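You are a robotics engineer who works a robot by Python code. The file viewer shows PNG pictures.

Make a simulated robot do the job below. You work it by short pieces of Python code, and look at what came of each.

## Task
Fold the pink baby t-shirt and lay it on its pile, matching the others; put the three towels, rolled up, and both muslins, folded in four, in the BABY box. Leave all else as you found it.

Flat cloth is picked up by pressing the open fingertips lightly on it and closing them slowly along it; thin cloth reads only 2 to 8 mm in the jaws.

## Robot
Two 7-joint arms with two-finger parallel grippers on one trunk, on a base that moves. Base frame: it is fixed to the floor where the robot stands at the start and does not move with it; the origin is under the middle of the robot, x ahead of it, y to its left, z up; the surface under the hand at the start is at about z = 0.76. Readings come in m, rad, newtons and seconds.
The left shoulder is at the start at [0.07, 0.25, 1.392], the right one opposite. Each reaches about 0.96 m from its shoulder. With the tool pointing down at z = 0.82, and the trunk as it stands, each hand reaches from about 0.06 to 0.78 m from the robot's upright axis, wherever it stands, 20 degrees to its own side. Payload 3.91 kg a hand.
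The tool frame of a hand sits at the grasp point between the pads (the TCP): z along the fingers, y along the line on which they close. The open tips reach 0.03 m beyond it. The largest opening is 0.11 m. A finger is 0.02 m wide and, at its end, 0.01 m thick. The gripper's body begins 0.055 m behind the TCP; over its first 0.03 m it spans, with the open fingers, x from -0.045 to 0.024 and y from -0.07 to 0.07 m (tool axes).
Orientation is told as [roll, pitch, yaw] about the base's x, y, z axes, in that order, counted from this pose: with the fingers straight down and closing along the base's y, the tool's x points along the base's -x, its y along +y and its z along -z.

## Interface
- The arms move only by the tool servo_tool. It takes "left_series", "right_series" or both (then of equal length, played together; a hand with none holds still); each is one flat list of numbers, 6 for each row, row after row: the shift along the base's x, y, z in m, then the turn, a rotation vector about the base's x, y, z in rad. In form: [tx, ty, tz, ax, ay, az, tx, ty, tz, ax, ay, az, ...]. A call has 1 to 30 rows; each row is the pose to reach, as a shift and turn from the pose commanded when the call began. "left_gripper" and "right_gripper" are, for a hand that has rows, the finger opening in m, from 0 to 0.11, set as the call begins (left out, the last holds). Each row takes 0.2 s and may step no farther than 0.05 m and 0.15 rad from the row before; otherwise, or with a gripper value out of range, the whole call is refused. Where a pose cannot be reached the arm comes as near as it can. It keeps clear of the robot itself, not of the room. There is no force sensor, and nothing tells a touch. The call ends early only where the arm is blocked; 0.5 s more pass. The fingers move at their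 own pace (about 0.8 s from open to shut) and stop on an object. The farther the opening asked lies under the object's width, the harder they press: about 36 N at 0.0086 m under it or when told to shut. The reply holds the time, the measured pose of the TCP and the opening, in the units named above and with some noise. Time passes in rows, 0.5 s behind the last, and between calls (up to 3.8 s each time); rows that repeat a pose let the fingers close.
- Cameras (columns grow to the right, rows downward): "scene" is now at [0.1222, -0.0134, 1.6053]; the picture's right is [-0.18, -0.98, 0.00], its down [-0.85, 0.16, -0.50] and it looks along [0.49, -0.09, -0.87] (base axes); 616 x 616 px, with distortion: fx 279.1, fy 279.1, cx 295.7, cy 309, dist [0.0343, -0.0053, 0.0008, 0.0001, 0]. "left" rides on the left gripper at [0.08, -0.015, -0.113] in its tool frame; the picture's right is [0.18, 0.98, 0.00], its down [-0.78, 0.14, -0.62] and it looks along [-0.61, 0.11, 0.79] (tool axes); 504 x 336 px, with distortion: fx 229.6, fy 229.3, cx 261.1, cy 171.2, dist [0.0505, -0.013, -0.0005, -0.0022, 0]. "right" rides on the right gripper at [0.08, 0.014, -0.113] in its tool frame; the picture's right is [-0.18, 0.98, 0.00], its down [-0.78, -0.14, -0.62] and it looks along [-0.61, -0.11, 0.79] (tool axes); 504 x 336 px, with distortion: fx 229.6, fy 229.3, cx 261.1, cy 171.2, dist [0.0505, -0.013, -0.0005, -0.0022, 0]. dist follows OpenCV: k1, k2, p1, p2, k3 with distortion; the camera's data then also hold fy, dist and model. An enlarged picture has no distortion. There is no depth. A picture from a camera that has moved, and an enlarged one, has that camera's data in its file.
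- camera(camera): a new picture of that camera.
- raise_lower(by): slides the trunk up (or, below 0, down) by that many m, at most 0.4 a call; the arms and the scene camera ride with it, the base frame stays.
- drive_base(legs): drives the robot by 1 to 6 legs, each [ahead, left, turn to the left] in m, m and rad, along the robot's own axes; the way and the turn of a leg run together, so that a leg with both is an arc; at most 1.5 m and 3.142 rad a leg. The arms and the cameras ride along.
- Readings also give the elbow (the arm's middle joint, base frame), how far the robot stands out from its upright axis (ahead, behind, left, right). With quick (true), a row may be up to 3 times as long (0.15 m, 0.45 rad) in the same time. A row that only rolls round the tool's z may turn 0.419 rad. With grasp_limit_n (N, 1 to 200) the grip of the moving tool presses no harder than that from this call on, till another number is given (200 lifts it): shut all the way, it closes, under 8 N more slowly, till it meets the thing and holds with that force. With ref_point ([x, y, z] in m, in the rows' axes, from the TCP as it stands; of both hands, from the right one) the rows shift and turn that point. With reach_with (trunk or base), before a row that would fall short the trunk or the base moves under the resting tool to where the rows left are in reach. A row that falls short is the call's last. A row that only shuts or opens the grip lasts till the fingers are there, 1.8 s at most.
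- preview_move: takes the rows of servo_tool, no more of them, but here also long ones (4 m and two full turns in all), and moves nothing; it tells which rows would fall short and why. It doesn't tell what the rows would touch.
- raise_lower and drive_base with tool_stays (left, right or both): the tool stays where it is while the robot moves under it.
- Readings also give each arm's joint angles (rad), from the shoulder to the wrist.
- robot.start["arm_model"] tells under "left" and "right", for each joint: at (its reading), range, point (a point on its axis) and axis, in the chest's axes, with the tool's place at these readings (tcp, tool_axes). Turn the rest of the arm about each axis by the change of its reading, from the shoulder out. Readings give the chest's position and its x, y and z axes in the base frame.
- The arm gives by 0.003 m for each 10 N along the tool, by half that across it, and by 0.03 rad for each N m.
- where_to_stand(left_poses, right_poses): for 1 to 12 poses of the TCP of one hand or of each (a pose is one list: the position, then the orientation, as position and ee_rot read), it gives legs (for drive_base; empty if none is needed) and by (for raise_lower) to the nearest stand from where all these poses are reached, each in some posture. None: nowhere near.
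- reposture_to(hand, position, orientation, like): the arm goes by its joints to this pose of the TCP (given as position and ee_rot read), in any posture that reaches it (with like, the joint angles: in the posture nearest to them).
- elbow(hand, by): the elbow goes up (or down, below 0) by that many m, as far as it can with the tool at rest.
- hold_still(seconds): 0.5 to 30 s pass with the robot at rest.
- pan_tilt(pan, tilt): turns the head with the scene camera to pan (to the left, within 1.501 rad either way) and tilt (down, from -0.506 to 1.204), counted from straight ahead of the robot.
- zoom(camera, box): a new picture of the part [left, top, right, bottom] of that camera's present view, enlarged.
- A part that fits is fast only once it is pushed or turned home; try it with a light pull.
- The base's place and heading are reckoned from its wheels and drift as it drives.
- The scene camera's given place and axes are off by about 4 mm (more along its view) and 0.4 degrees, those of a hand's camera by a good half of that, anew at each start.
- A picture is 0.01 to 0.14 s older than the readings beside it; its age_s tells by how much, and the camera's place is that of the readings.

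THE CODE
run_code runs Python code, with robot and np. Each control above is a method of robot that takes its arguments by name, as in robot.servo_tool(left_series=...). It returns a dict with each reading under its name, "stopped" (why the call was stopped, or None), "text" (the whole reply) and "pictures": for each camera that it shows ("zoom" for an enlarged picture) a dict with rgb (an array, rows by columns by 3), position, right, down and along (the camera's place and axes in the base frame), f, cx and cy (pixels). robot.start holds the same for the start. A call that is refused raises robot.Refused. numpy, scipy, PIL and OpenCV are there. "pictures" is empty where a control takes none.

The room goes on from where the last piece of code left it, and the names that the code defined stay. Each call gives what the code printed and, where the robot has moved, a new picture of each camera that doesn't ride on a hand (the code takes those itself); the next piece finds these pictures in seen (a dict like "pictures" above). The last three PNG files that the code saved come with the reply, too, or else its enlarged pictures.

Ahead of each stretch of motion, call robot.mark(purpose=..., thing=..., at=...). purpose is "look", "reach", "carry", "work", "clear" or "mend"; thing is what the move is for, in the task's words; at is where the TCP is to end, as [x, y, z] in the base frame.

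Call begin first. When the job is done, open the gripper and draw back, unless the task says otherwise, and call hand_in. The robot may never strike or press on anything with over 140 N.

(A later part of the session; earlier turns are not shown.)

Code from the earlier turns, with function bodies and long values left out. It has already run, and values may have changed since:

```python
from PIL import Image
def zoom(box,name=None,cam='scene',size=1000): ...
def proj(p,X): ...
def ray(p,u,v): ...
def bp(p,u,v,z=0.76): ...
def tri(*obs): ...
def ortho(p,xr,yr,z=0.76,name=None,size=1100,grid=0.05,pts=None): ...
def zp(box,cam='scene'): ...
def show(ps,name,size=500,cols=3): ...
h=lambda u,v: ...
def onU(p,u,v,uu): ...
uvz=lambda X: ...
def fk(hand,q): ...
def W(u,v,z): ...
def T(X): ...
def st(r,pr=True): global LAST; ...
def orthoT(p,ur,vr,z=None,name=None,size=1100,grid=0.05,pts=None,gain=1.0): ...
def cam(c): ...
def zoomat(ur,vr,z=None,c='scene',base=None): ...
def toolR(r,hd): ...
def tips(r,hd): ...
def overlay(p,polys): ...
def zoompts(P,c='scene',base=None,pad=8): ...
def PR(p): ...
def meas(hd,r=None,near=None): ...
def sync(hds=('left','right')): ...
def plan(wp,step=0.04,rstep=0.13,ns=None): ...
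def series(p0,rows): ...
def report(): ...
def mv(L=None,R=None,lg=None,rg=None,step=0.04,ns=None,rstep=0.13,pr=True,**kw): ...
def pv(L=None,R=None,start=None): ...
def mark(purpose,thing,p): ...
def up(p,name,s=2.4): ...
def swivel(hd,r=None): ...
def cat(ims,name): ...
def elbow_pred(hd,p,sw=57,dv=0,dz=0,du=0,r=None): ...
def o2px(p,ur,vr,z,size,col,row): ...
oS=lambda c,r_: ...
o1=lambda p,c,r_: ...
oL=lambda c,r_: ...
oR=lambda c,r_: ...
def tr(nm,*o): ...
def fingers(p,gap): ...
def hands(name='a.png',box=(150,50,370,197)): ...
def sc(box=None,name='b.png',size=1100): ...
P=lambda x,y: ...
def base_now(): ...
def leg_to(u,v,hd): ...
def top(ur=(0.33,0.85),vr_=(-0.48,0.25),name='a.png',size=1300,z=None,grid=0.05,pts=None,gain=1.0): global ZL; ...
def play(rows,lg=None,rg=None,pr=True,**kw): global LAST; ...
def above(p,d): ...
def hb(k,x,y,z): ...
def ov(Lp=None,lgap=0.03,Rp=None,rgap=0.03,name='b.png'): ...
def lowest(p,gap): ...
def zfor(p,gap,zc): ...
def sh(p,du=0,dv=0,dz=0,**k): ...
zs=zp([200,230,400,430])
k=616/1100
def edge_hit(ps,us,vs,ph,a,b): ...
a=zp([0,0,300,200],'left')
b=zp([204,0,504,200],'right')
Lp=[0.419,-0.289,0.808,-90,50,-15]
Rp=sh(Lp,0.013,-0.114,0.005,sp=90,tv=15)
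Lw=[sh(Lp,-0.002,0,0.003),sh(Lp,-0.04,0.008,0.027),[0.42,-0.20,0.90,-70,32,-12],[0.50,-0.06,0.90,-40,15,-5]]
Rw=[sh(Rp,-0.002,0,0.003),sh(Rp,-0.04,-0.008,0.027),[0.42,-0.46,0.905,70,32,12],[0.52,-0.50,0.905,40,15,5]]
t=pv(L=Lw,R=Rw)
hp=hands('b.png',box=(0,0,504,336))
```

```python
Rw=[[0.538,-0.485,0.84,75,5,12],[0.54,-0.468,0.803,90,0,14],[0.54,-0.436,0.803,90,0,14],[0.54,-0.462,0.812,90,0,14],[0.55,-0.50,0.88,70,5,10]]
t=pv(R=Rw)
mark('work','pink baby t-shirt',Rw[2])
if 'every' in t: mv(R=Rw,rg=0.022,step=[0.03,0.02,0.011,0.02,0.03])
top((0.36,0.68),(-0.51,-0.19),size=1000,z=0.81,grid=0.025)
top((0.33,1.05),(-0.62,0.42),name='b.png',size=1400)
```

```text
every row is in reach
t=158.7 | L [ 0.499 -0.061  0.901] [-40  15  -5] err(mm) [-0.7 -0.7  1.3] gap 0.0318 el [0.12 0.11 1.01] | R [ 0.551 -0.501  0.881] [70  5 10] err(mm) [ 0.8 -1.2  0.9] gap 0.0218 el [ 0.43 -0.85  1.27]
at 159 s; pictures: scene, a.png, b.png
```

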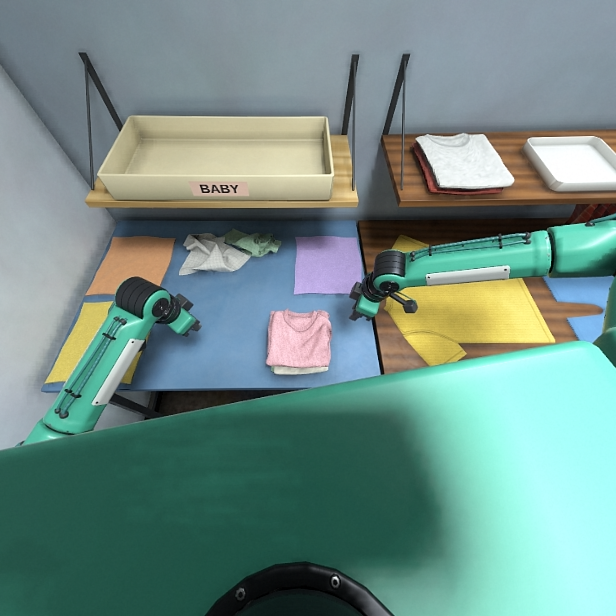

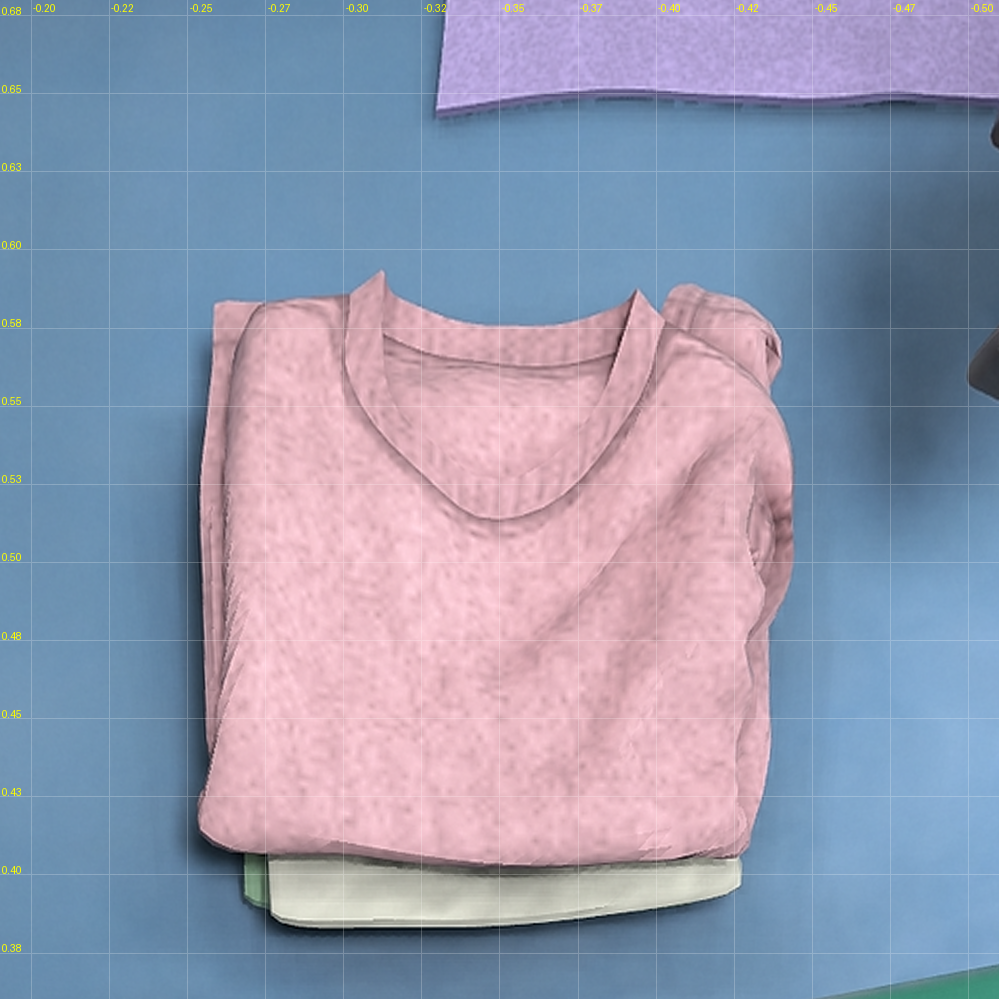

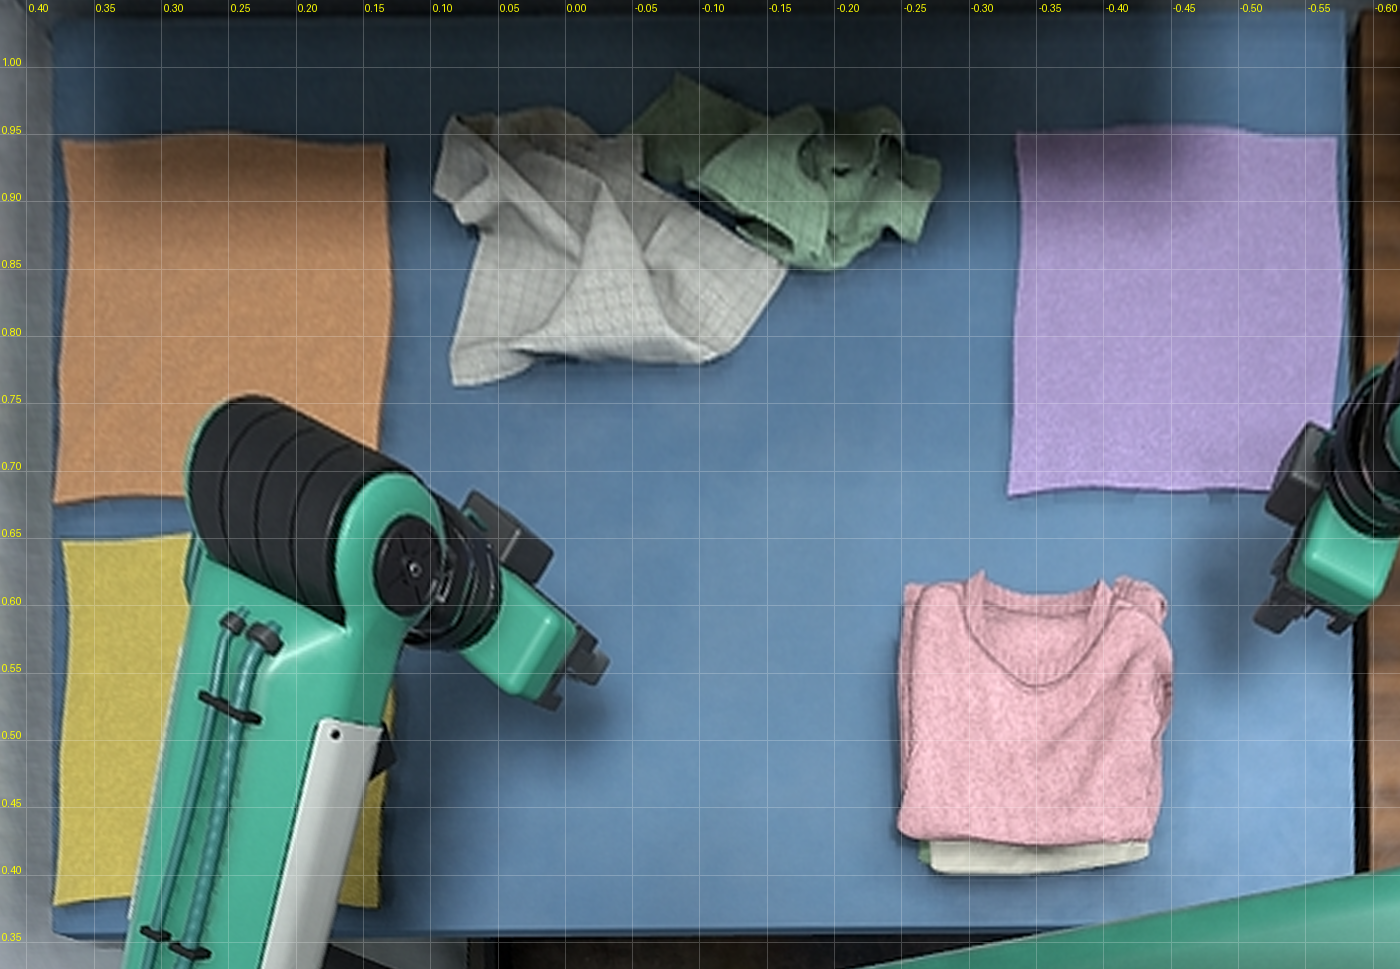

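```python
Lg=[0.515,0.165,0.76,-90,0,12];Lg[2]=zfor(Lg,0.11,0.7585);print(Lg)
Le=sh(Lg,0.017,-0.338,0,tv=12)
Lw=[[0.51,0.08,0.86,-70,5,6],sh(Lg,0,-0.004,0.025),Lg]
print([elbow_pred('left',w,85)[0] for w in Lw])
t=pv(L=Lw+[Le])
mark('reach','yellow towel',Lg)
if 'every' in t:
    mv(L=Lw,lg=0.11,step=[0.04,0.03,0.011])
hp=hands('b.png',box=(0,0,504,336))
```

```text
[0.515, 0.165, np.float64(0.7625354121096451), -90, 0, 12]
[array([0.191, 0.247, 1.183]), array([0.194, 0.227, 1.149]), array([0.197, 0.218, 1.138])]
every row is in reach
t=161.5 | L [0.514 0.165 0.765] [-90   0  12] err(mm) [-1.1 -0.5  2.4] gap 0.1099 el [0.16 0.19 1.08] | R [ 0.55  -0.501  0.881] [70  5 10] err(mm) [ 0.3 -1.1  0.9] gap 0.0218 el [ 0.43 -0.85  1.27]
at 161 s; pictures: scene, b.png
```

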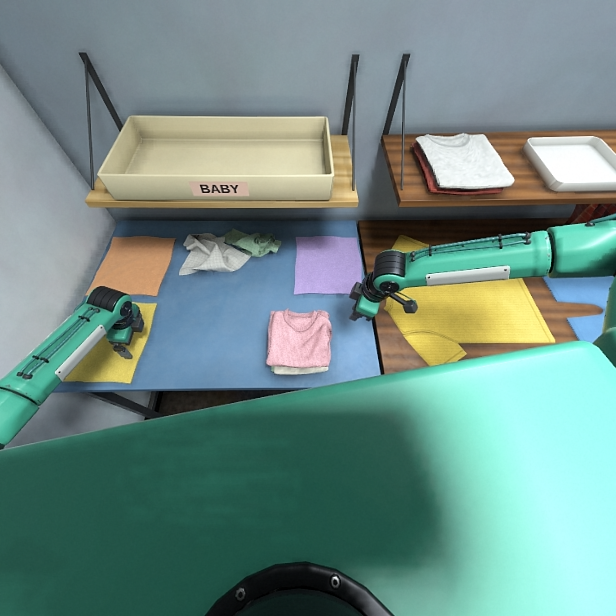

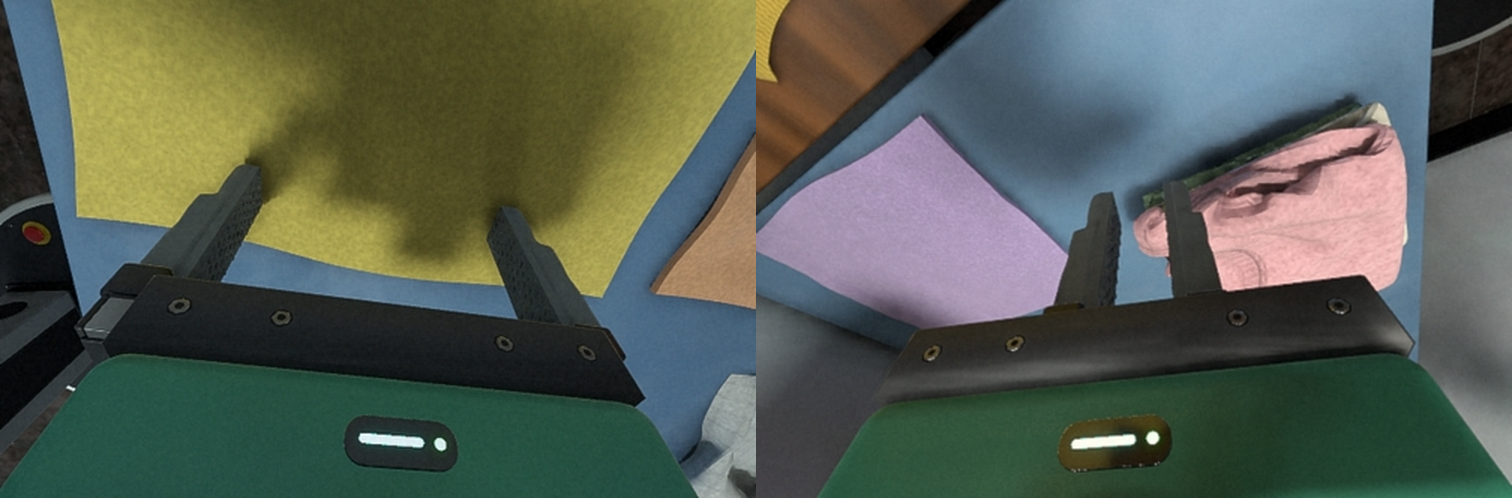

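```python
def onz(p,gap,zc):
    q=list(p)+[0]*(6-len(p));q[2]=zfor(q,gap,zc);return q
Lw=[onz([0.518,0.09,0.76,-90,0,9],0.11,0.7575),onz([0.525,-0.05,0.76,-90,0,0],0.11,0.7575),onz([0.53,-0.172,0.76,-90,0,-8],0.11,0.7575)]
t=pv(L=Lw)
mark('carry','yellow towel',Lw[-1])
if 'every' in t: mv(L=Lw,step=[0.022,0.032,0.026])
Lh=[0.655,-0.02,0.81,-90,0,-15];Rh=[0.665,-0.15,0.815,90,0,15]
Lw=[sh(Lw[-1],0,0,0.03),[0.58,-0.08,0.83,-90,0,-14],[0.64,-0.025,0.82,-90,0,-15],Lh]
Rw=[[0.555,-0.49,0.89,72,5,11],[0.61,-0.39,0.90,80,2,14],[0.655,-0.22,0.86,88,0,15],Rh]
t=pv(L=Lw+[sh(Lh,0,0,-0.05)],R=Rw+[sh(Rh,0,0,-0.05)])
top()
```

```text
every row is in reach
t=164.6 | L [ 0.53  -0.172  0.765] [-90   0  -8] err(mm) [-0.3  0.5  3.7] gap 0.1099 el [0.21 0.05 1.01] | R [ 0.55  -0.502  0.881] [70  5 10] err(mm) [ 0.4 -1.7  0.6] gap 0.0218 el [ 0.43 -0.85  1.27] 
every row is in reach
at 165 s; pictures: scene, a.png
```

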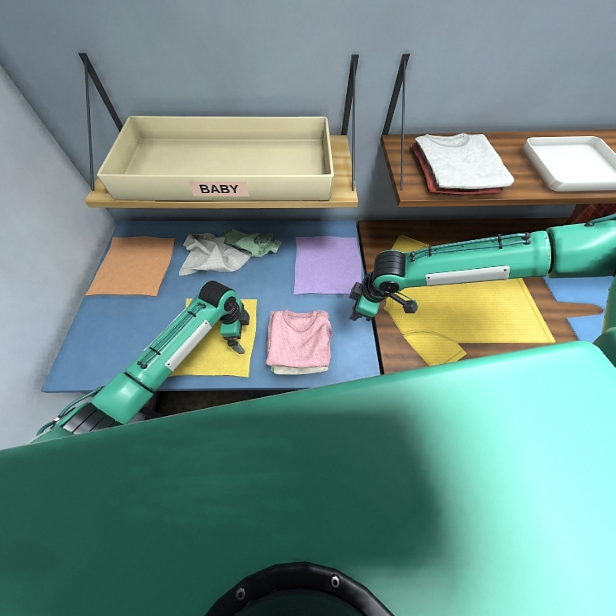

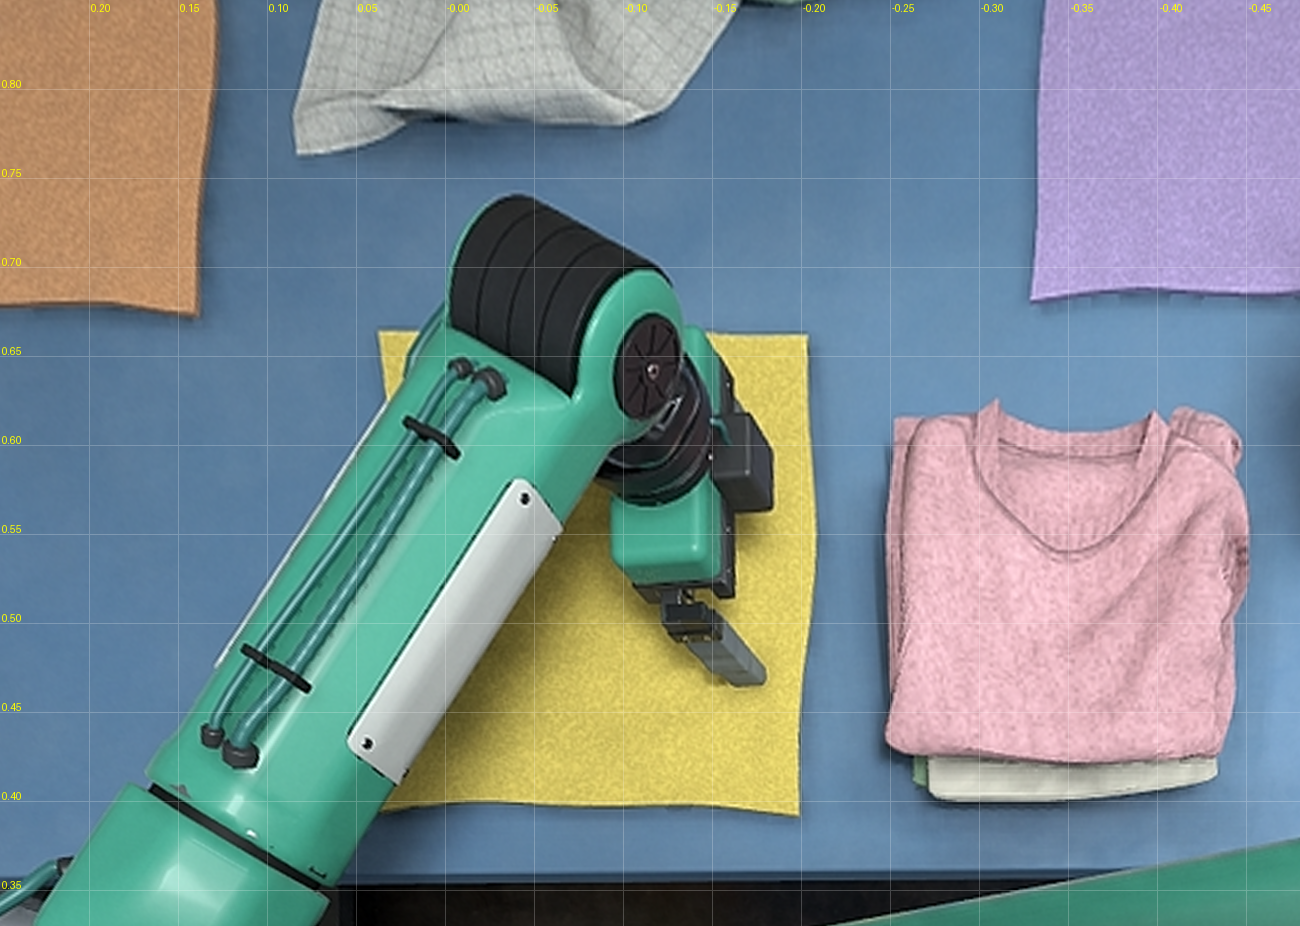

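```python
Lh=[0.66,-0.017,0.80,-90,0,-15];Rh=[0.67,-0.145,0.805,90,0,15]
Lw[-1]=Lh;Rw[-1]=Rh
mark('reach','yellow towel',Lh)
mv(L=Lw[:1],step=0.02,pr=False)
mv(L=Lw[1:],R=Rw[1:],lg=0.036,rg=0.036,step=[0.045,0.045,0.03])
top((0.36,0.76),(-0.28,0.12),size=900,grid=0.025);hp=hands('b.png',box=(100,0,420,213))
```

```text
t=168.3 | L [ 0.659 -0.016  0.801] [-90   0 -15] err(mm) [-1.1  0.6  1. ] gap 0.0400 el [0.29 0.08 1.07] | R [ 0.67  -0.145  0.806] [90  0 15] err(mm) [0.1 0.  0.8] gap 0.0359 el [ 0.5  -0.49  1.18]
at 168 s; pictures: scene, a.png, b.png
```

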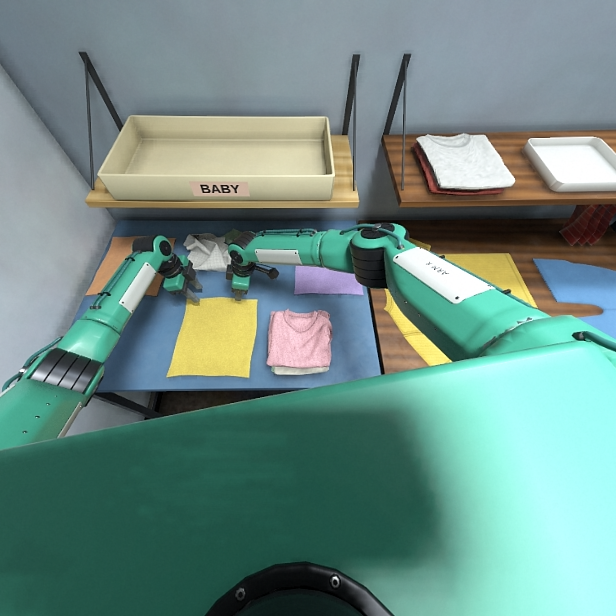

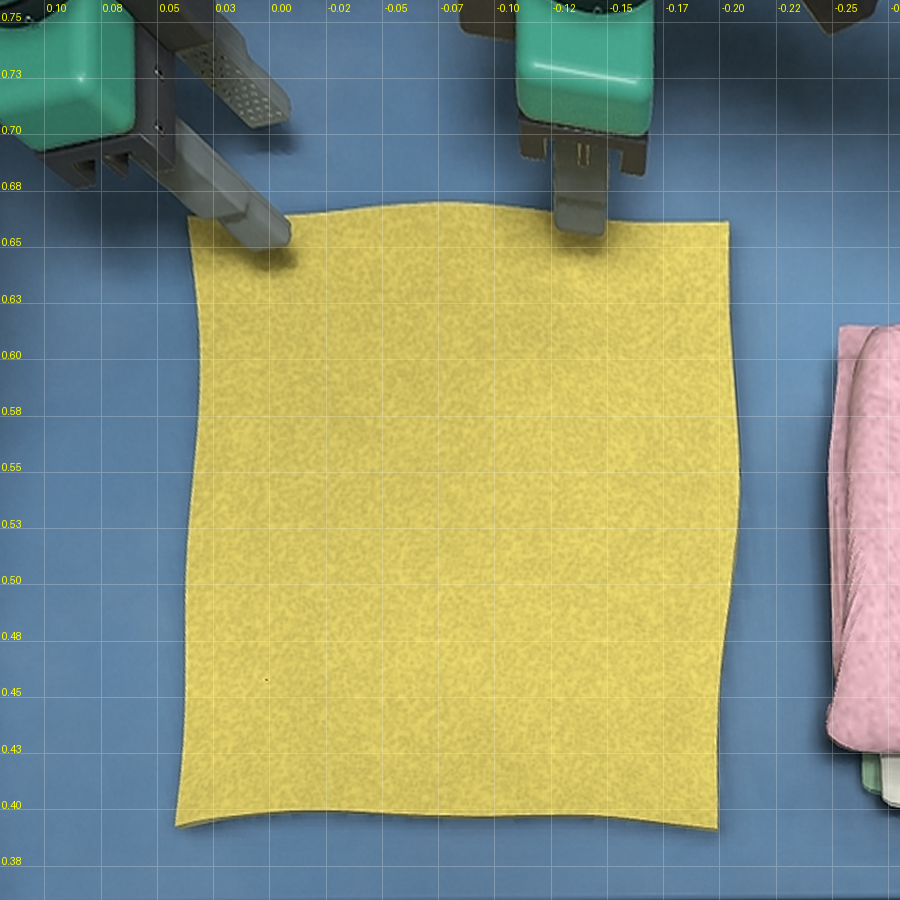

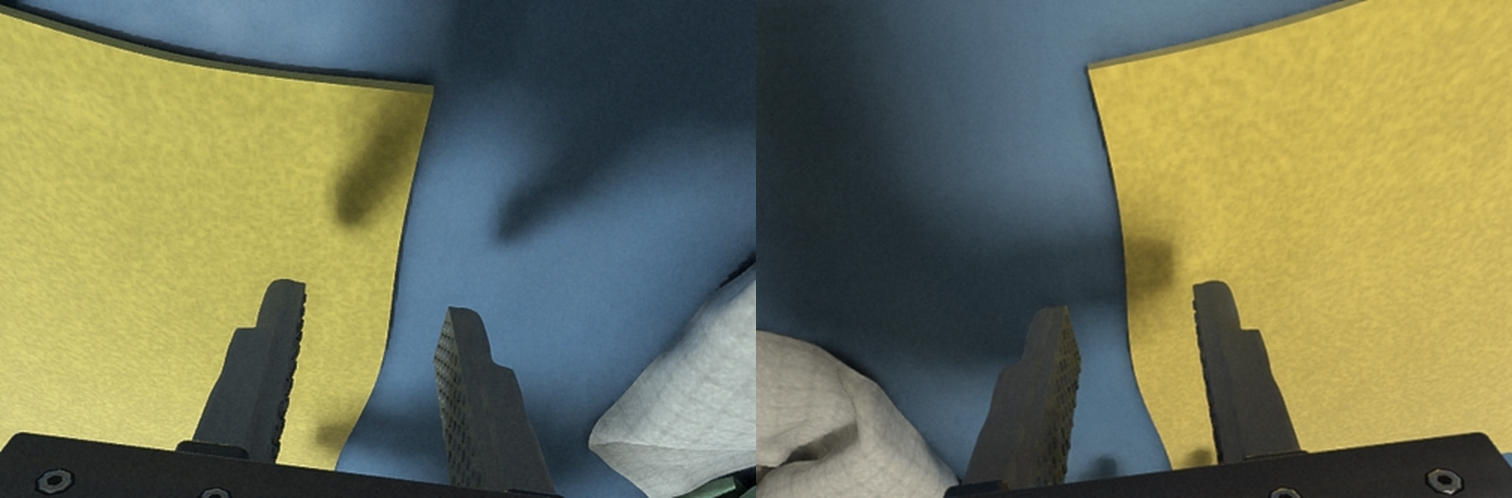

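```python
eL=[hb(0,*q,0.7615) for q in((432,92),(403,230),(390,320))];eR=[hb(1,*q,0.766) for q in((1090,70),(1122,230),(1128,320))]
print(np.round(eL,4),np.round(eR,4))
uL=np.interp(0.017,[-e[1] for e in eL],[e[0] for e in eL]);uR=np.interp(-0.145,[e[1] for e in eR],[e[0] for e in eR]);print(uL,uR)
Lg=onz([uL-0.010,-0.017,0.76,-90,-5,-15],0.036,0.7545);Rg=onz([uR-0.010,-0.145,0.76,90,-5,15],0.036,0.759)
t=pv(L=[Lg],R=[Rg])
mark('reach','yellow towel',Lg)
if 'every' in t:
    mv(L=[sh(Lg,dz=0.014),Lg],R=[sh(Rg,dz=0.014),Rg],lg=0.036,rg=0.036,step=[0.02,0.008])
    hp=hands('a.png')
    mv(L=[Lg],R=[Rg],lg=0,rg=0,ns=[3],grasp_limit_n=20)
    hp=hands('b.png')
```

```text
[[ 0.6633  0.0343  0.7615]
 [ 0.6648 -0.0098  0.7615]
 [ 0.6685 -0.0515  0.7615]] [[ 0.6707 -0.1998  0.766 ]
 [ 0.672  -0.1498  0.766 ]
 [ 0.6777 -0.1083  0.766 ]]
0.665421767292815 0.6726382973146157
every row is in reach
t=169.5 | L [ 0.654 -0.017  0.764] [-90  -5 -15] err(mm) [-1.3  0.3  2.3] gap 0.0359 el [0.31 0.05 1.08] | R [ 0.663 -0.145  0.769] [90 -5 15] err(mm) [0.4 0.1 3.3] gap 0.0355 el [ 0.47 -0.46  1.15] 
t=171.7 | L [ 0.654 -0.017  0.764] [-90  -5 -15] err(mm) [-1.2  0.2  2.4] gap 0.0041 el [0.31 0.05 1.08] | R [ 0.663 -0.144  0.769] [90 -5 15] err(mm) [0.7 0.9 3.5] gap 0.0044 el [ 0.47 -0.46  1.15]
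at 172 s; pictures: scene, a.png, b.png
```

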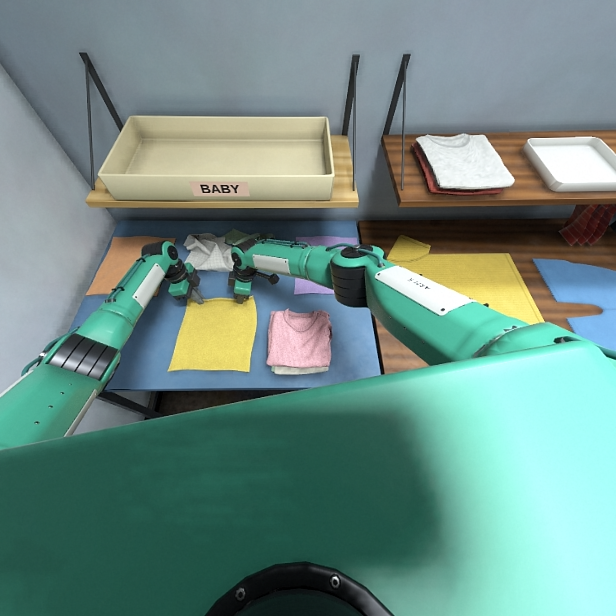

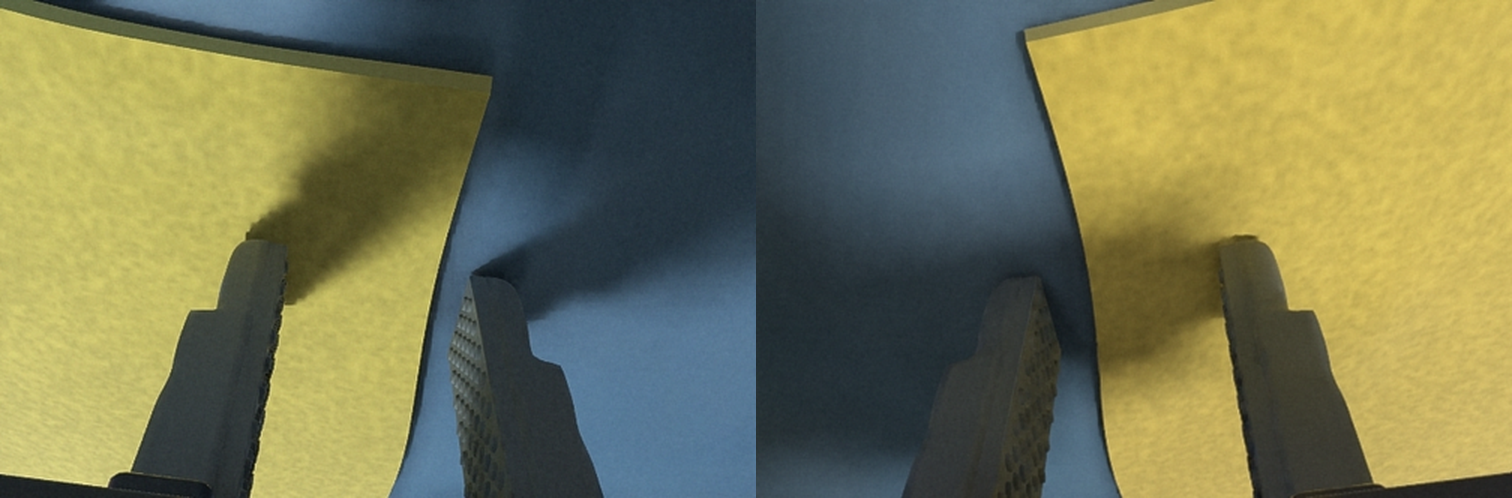

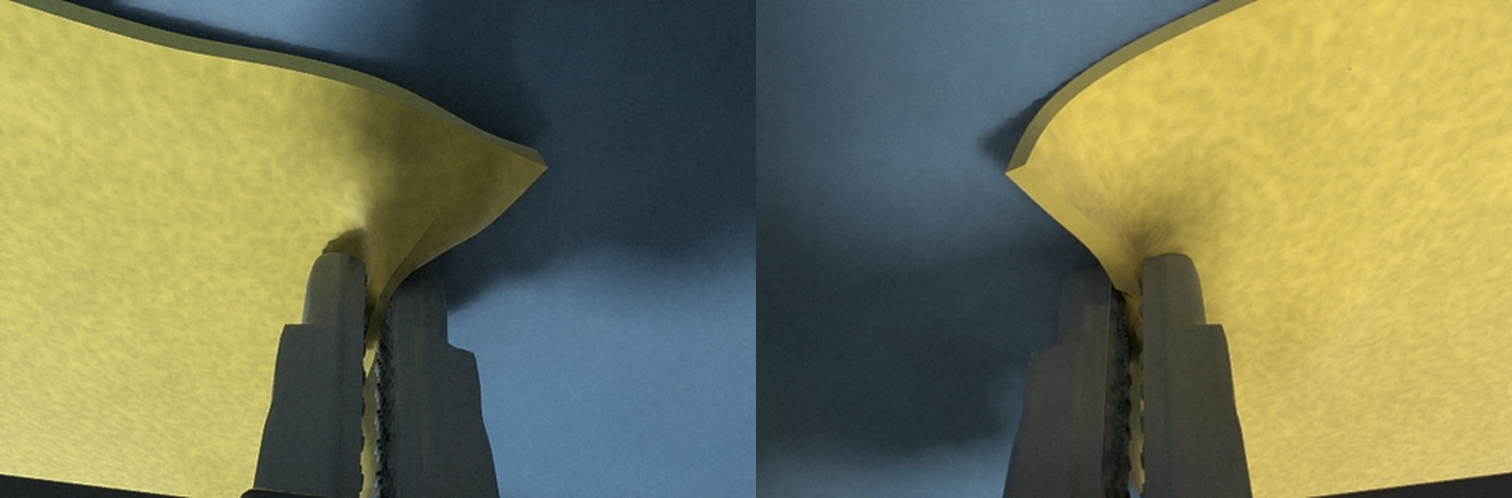

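```python
DZ=0.0045;DU=0.009;DV=-0.128
def mir(w): return [w[0]+DU,w[1]+DV,w[2]+DZ,90,w[4],-w[5]]
Lw=[[0.650,-0.017,0.780,-90,12,-15],[0.634,-0.017,0.790,-90,32,-15],[0.612,-0.017,0.784,-90,52,-15]]
Rw=[mir(w) for w in Lw]
t=pv(L=Lw,R=Rw)
mark('work','yellow towel',Lw[-1])
if 'every' in t: mv(L=Lw,R=Rw,step=0.02,rstep=0.12)
top((0.36,0.76),(-0.28,0.12),size=900,grid=0.025);hp=hands('b.png',box=(130,20,390,193))
```

```text
every row is in reach
t=174.7 | L [ 0.611 -0.017  0.785] [-90  52 -15] err(mm) [-0.6  0.1  1. ] gap 0.0041 el [0.09 0.1  1.  ] | R [ 0.621 -0.145  0.789] [90 52 15] err(mm) [-0.3  0.1  0.3] gap 0.0041 el [ 0.48 -0.49  1.14]
at 175 s; pictures: scene, a.png, b.png
```

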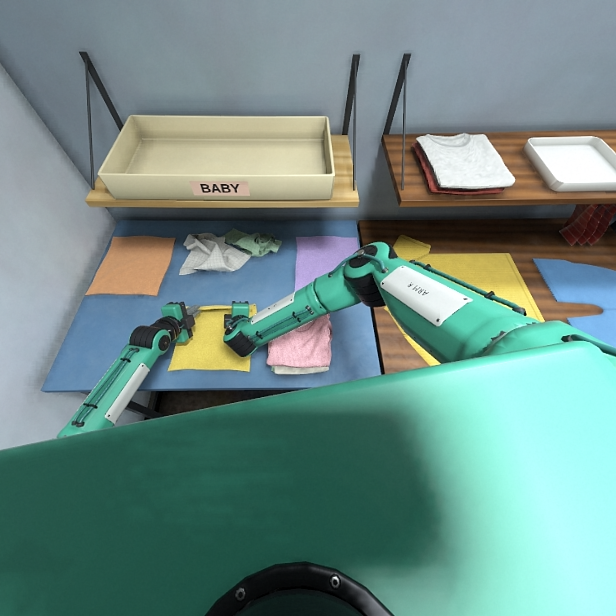

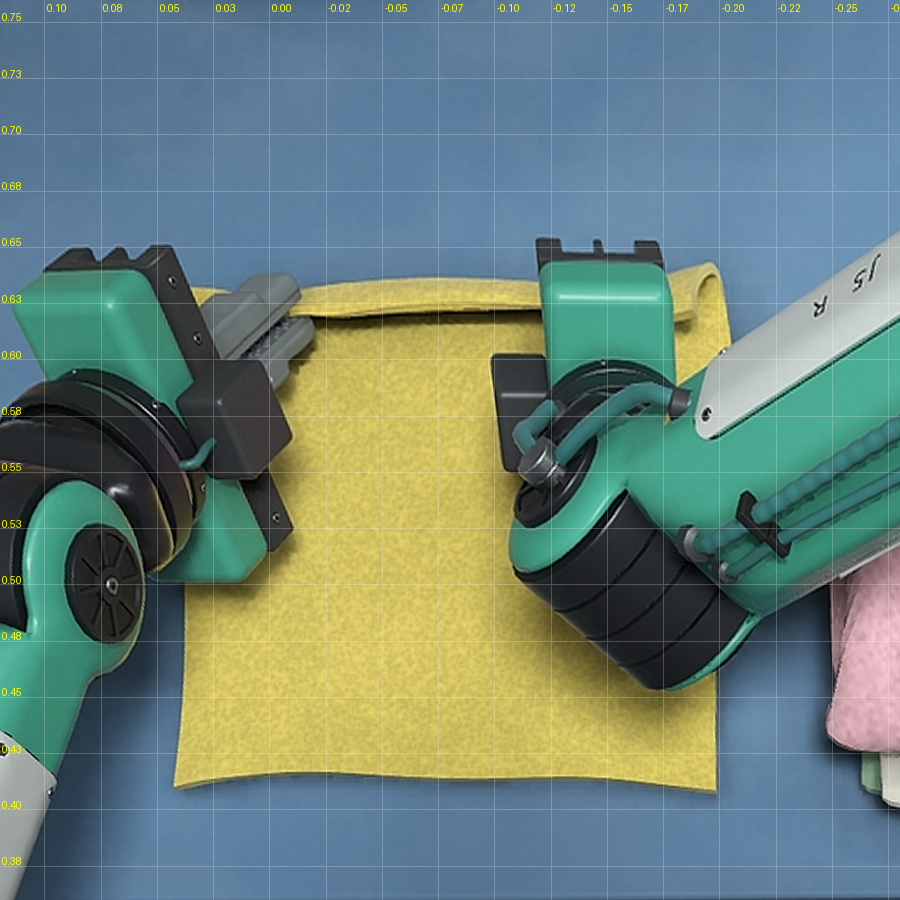

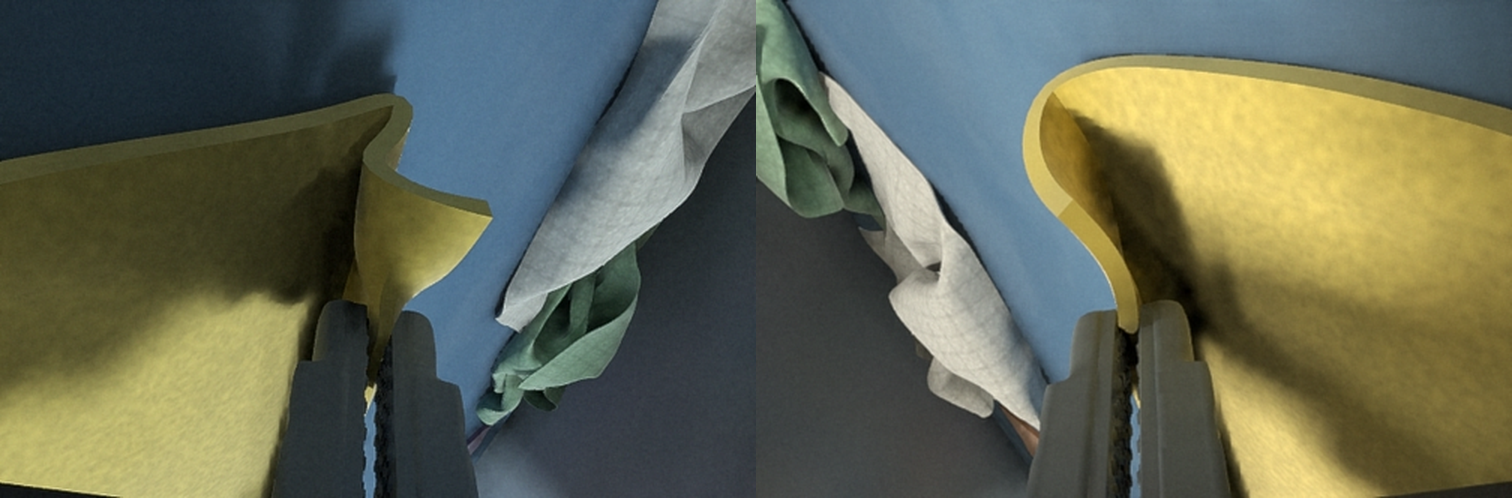

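```python
Lw=[[0.606,-0.017,0.803,-90,54,-15],[0.588,-0.017,0.795,-90,56,-15]]
Rw=[mir(w) for w in Lw]
mark('work','yellow towel',Lw[-1])
mv(L=Lw,R=Rw,step=0.012)
top((0.36,0.76),(-0.28,0.12),size=900,grid=0.025);hp=hands('b.png',box=(130,20,390,193))
```

```text
t=176.6 | L [ 0.587 -0.018  0.796] [-90  56 -15] err(mm) [-1.1 -0.8  1.5] gap 0.0041 el [0.05 0.1  1.  ] | R [ 0.597 -0.145  0.8  ] [90 56 15] err(mm) [ 0.1 -0.5  0.4] gap 0.0041 el [ 0.48 -0.48  1.14]
at 177 s; pictures: scene, a.png, b.png
```

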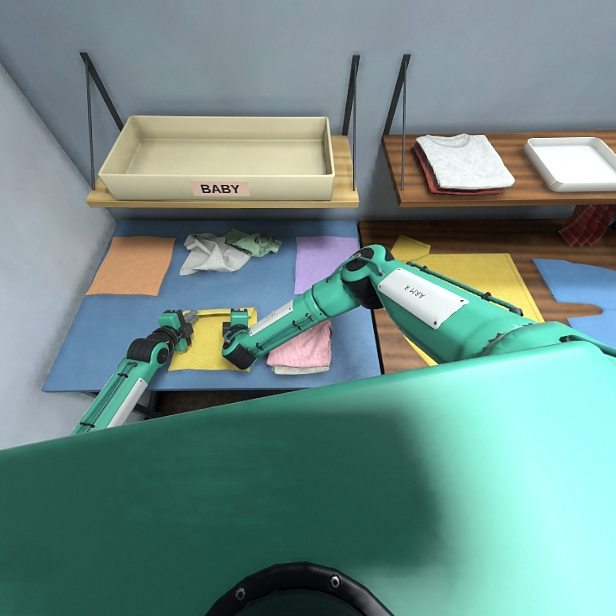

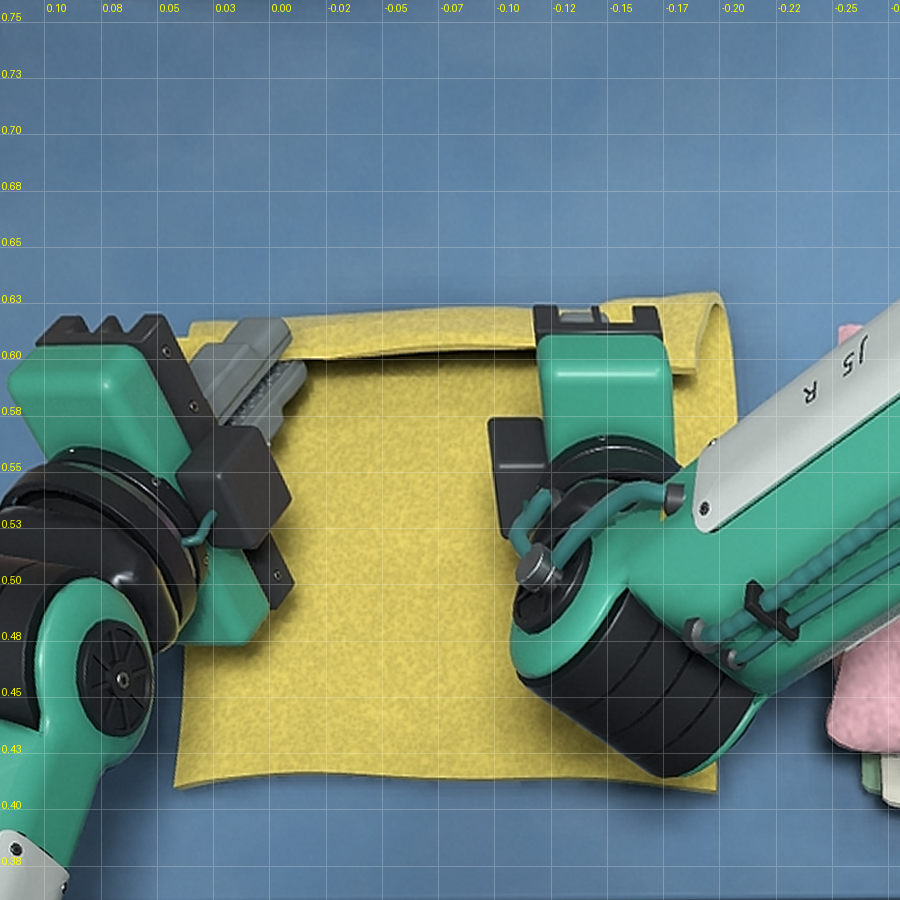

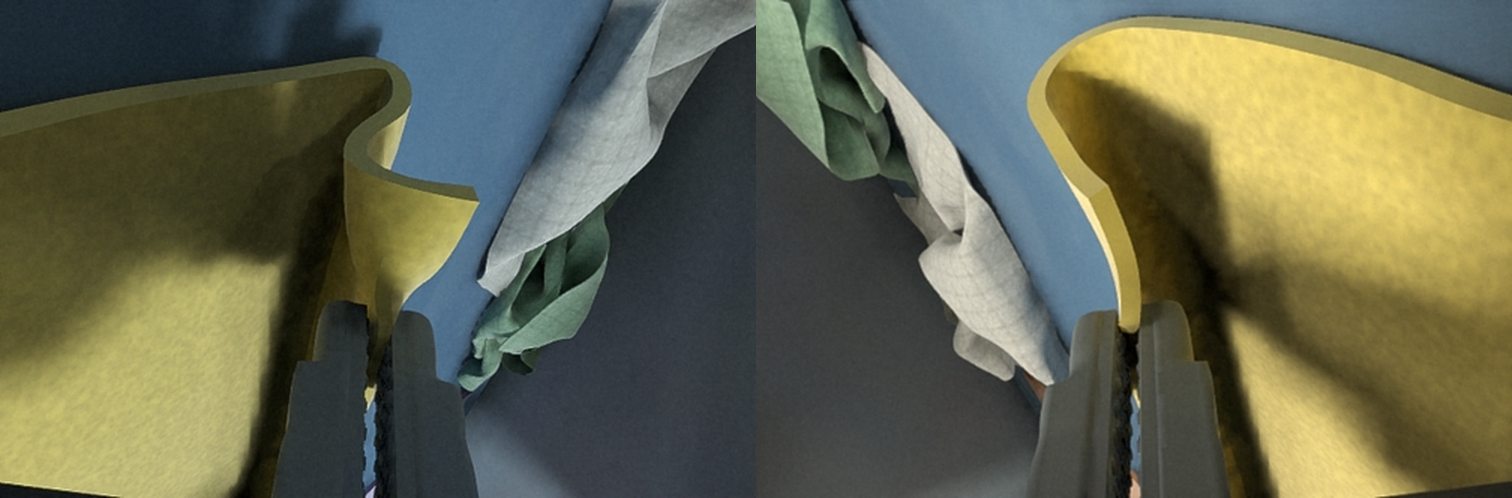

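```python
Lw=[[0.582,-0.017,0.779,-90,44,-15]];Rw=[mir(w) for w in Lw]
mark('work','yellow towel',Lw[-1])
mv(L=Lw,R=Rw,step=0.012,pr=False)
Lw=[[0.580,-0.017,0.781,-90,43,-15],[0.555,-0.017,0.780,-90,36,-15]];Rw=[mir(w) for w in Lw]
mv(L=Lw,R=Rw,lg=0.018,rg=0.018,ns=[3,3])
top((0.36,0.76),(-0.28,0.12),size=900,grid=0.025);hp=hands('b.png',box=(130,20,390,193))
```

```text
t=180.5 | L [ 0.555 -0.017  0.782] [-90  36 -15] err(mm) [-0.  -0.5  1.6] gap 0.0181 el [0.07 0.12 1.01] | R [ 0.565 -0.145  0.785] [90 36 15] err(mm) [ 0.7 -0.   0.3] gap 0.0178 el [ 0.49 -0.51  1.16]
at 180 s; pictures: scene, a.png, b.png
```

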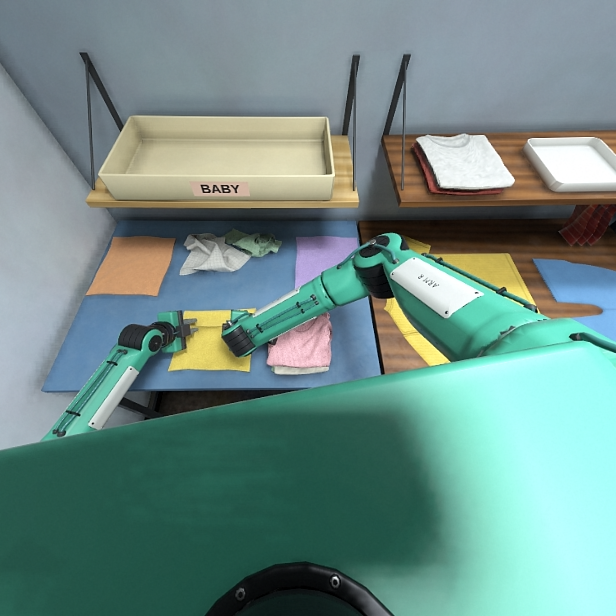

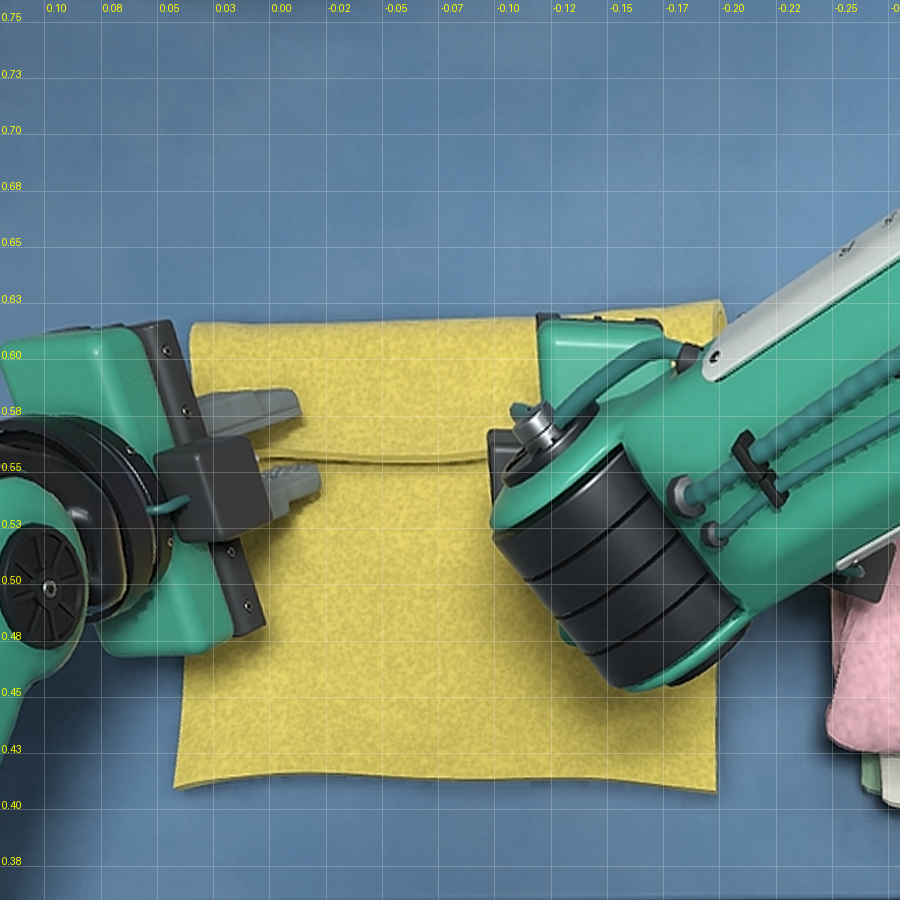

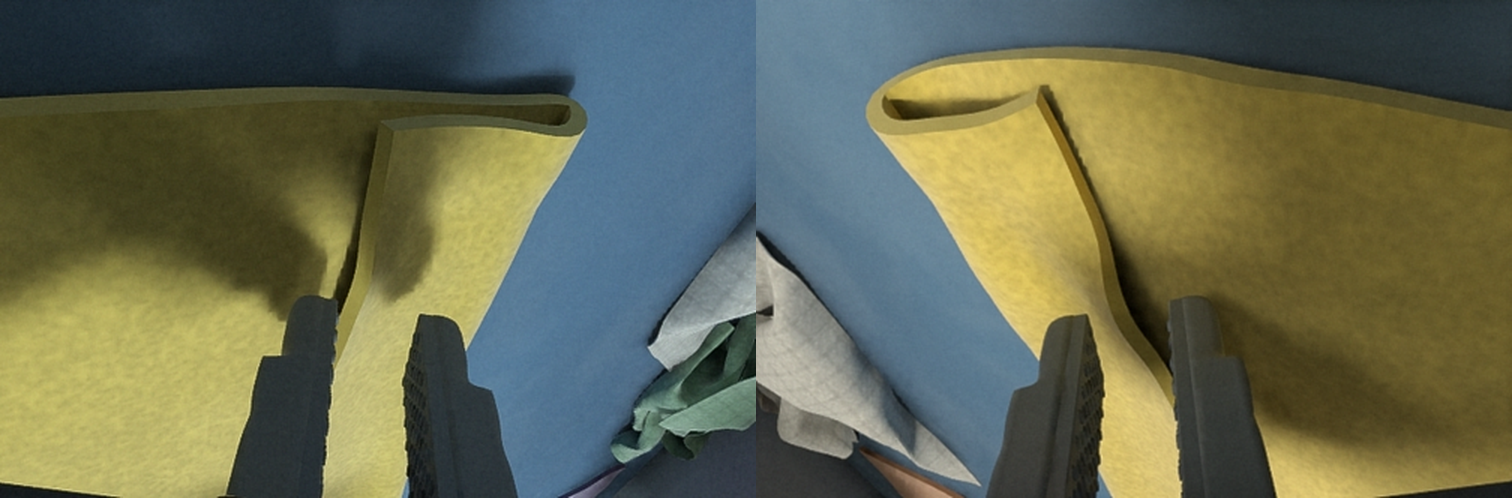

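```python
for q in((350,290,0.766),(372,200,0.766),(384,124,0.766),(470,335,0.768),(530,220,0.768),(586,118,0.766)):print(q,np.round(hb(0,*q),3))
for q in((1128,325,0.772),(1105,230,0.772),(1046,88,0.77),(1035,355,0.775),(950,225,0.775),(867,112,0.773)):print(q,np.round(hb(1,*q),3))
```

```text
(350, 290, 0.766) [ 0.555 -0.013  0.766]
(372, 200, 0.766) [0.554 0.013 0.766]
(384, 124, 0.766) [0.551 0.031 0.766]
(470, 335, 0.768) [ 0.609 -0.044  0.768]
(530, 220, 0.768) [ 0.609 -0.     0.768]
(586, 118, 0.766) [0.613 0.027 0.766]
(1128, 325, 0.772) [ 0.579 -0.134  0.772]
(1105, 230, 0.772) [ 0.575 -0.166  0.772]
(1046, 88, 0.77) [ 0.58  -0.198  0.77 ]
(1035, 355, 0.775) [ 0.623 -0.109  0.775]
(950, 225, 0.775) [ 0.631 -0.16   0.775]
(867, 112, 0.773) [ 0.643 -0.19   0.773]
at 180 s; pictures: none, as the robot has not moved
```

```python
Lg=onz([0.583,-0.014,0.76,-90,-2,-15],0.072,0.7595);Rg=onz([0.6035,-0.148,0.76,90,-2,15],0.072,0.764)
print(Lg,Rg,[np.round(fingers(Lg,0.072)[k,:,2].min(),4) for k in(0,1)])
mark('reach','yellow towel',Lg)
mv(L=[[0.568,-0.016,0.802,-90,18,-15]],R=[[0.585,-0.146,0.806,90,18,15]],pr=False)
mv(L=[sh(Lg,dz=0.028),Lg],R=[sh(Rg,dz=0.028),Rg],lg=0.072,rg=0.072,step=[0.02,0.012])
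hp=hands('a.png',box=(130,20,390,193))
mark('work','yellow towel',Lg)
mv(L=[sh(Lg,dz=0.001)],R=[sh(Rg,dz=0.001)],lg=0.022,rg=0.022,ns=[4],grasp_limit_n=12)
hp=hands('b.png',box=(130,20,390,193));top((0.36,0.76),(-0.28,0.12),name='c.png',size=900,grid=0.025)
```

```text
[0.583, -0.014, np.float64(0.7656054092799827), -90, -2, -15] [0.6035, -0.148, np.float64(0.7701054092799828), 90, -2, 15] [np.float64(0.7614), np.float64(0.7643)]
t=183.6 | L [ 0.583 -0.015  0.766] [-90  -2 -15] err(mm) [-0.5 -1.1  0.8] gap 0.0722 el [0.22 0.1  1.04] | R [ 0.605 -0.148  0.771] [90 -2 15] err(mm) [ 1.  -0.3  0.6] gap 0.0718 el [ 0.5  -0.51  1.17] 
t=187.9 | L [ 0.583 -0.015  0.767] [-90  -2 -15] err(mm) [-0.2 -0.9  0.3] gap 0.0218 el [0.23 0.1  1.04] | R [ 0.605 -0.149  0.771] [90 -2 15] err(mm) [ 1.4 -0.8 -0.1] gap 0.0218 el [ 0.5  -0.51  1.17]
at 188 s; pictures: scene, a.png, b.png, c.png
```

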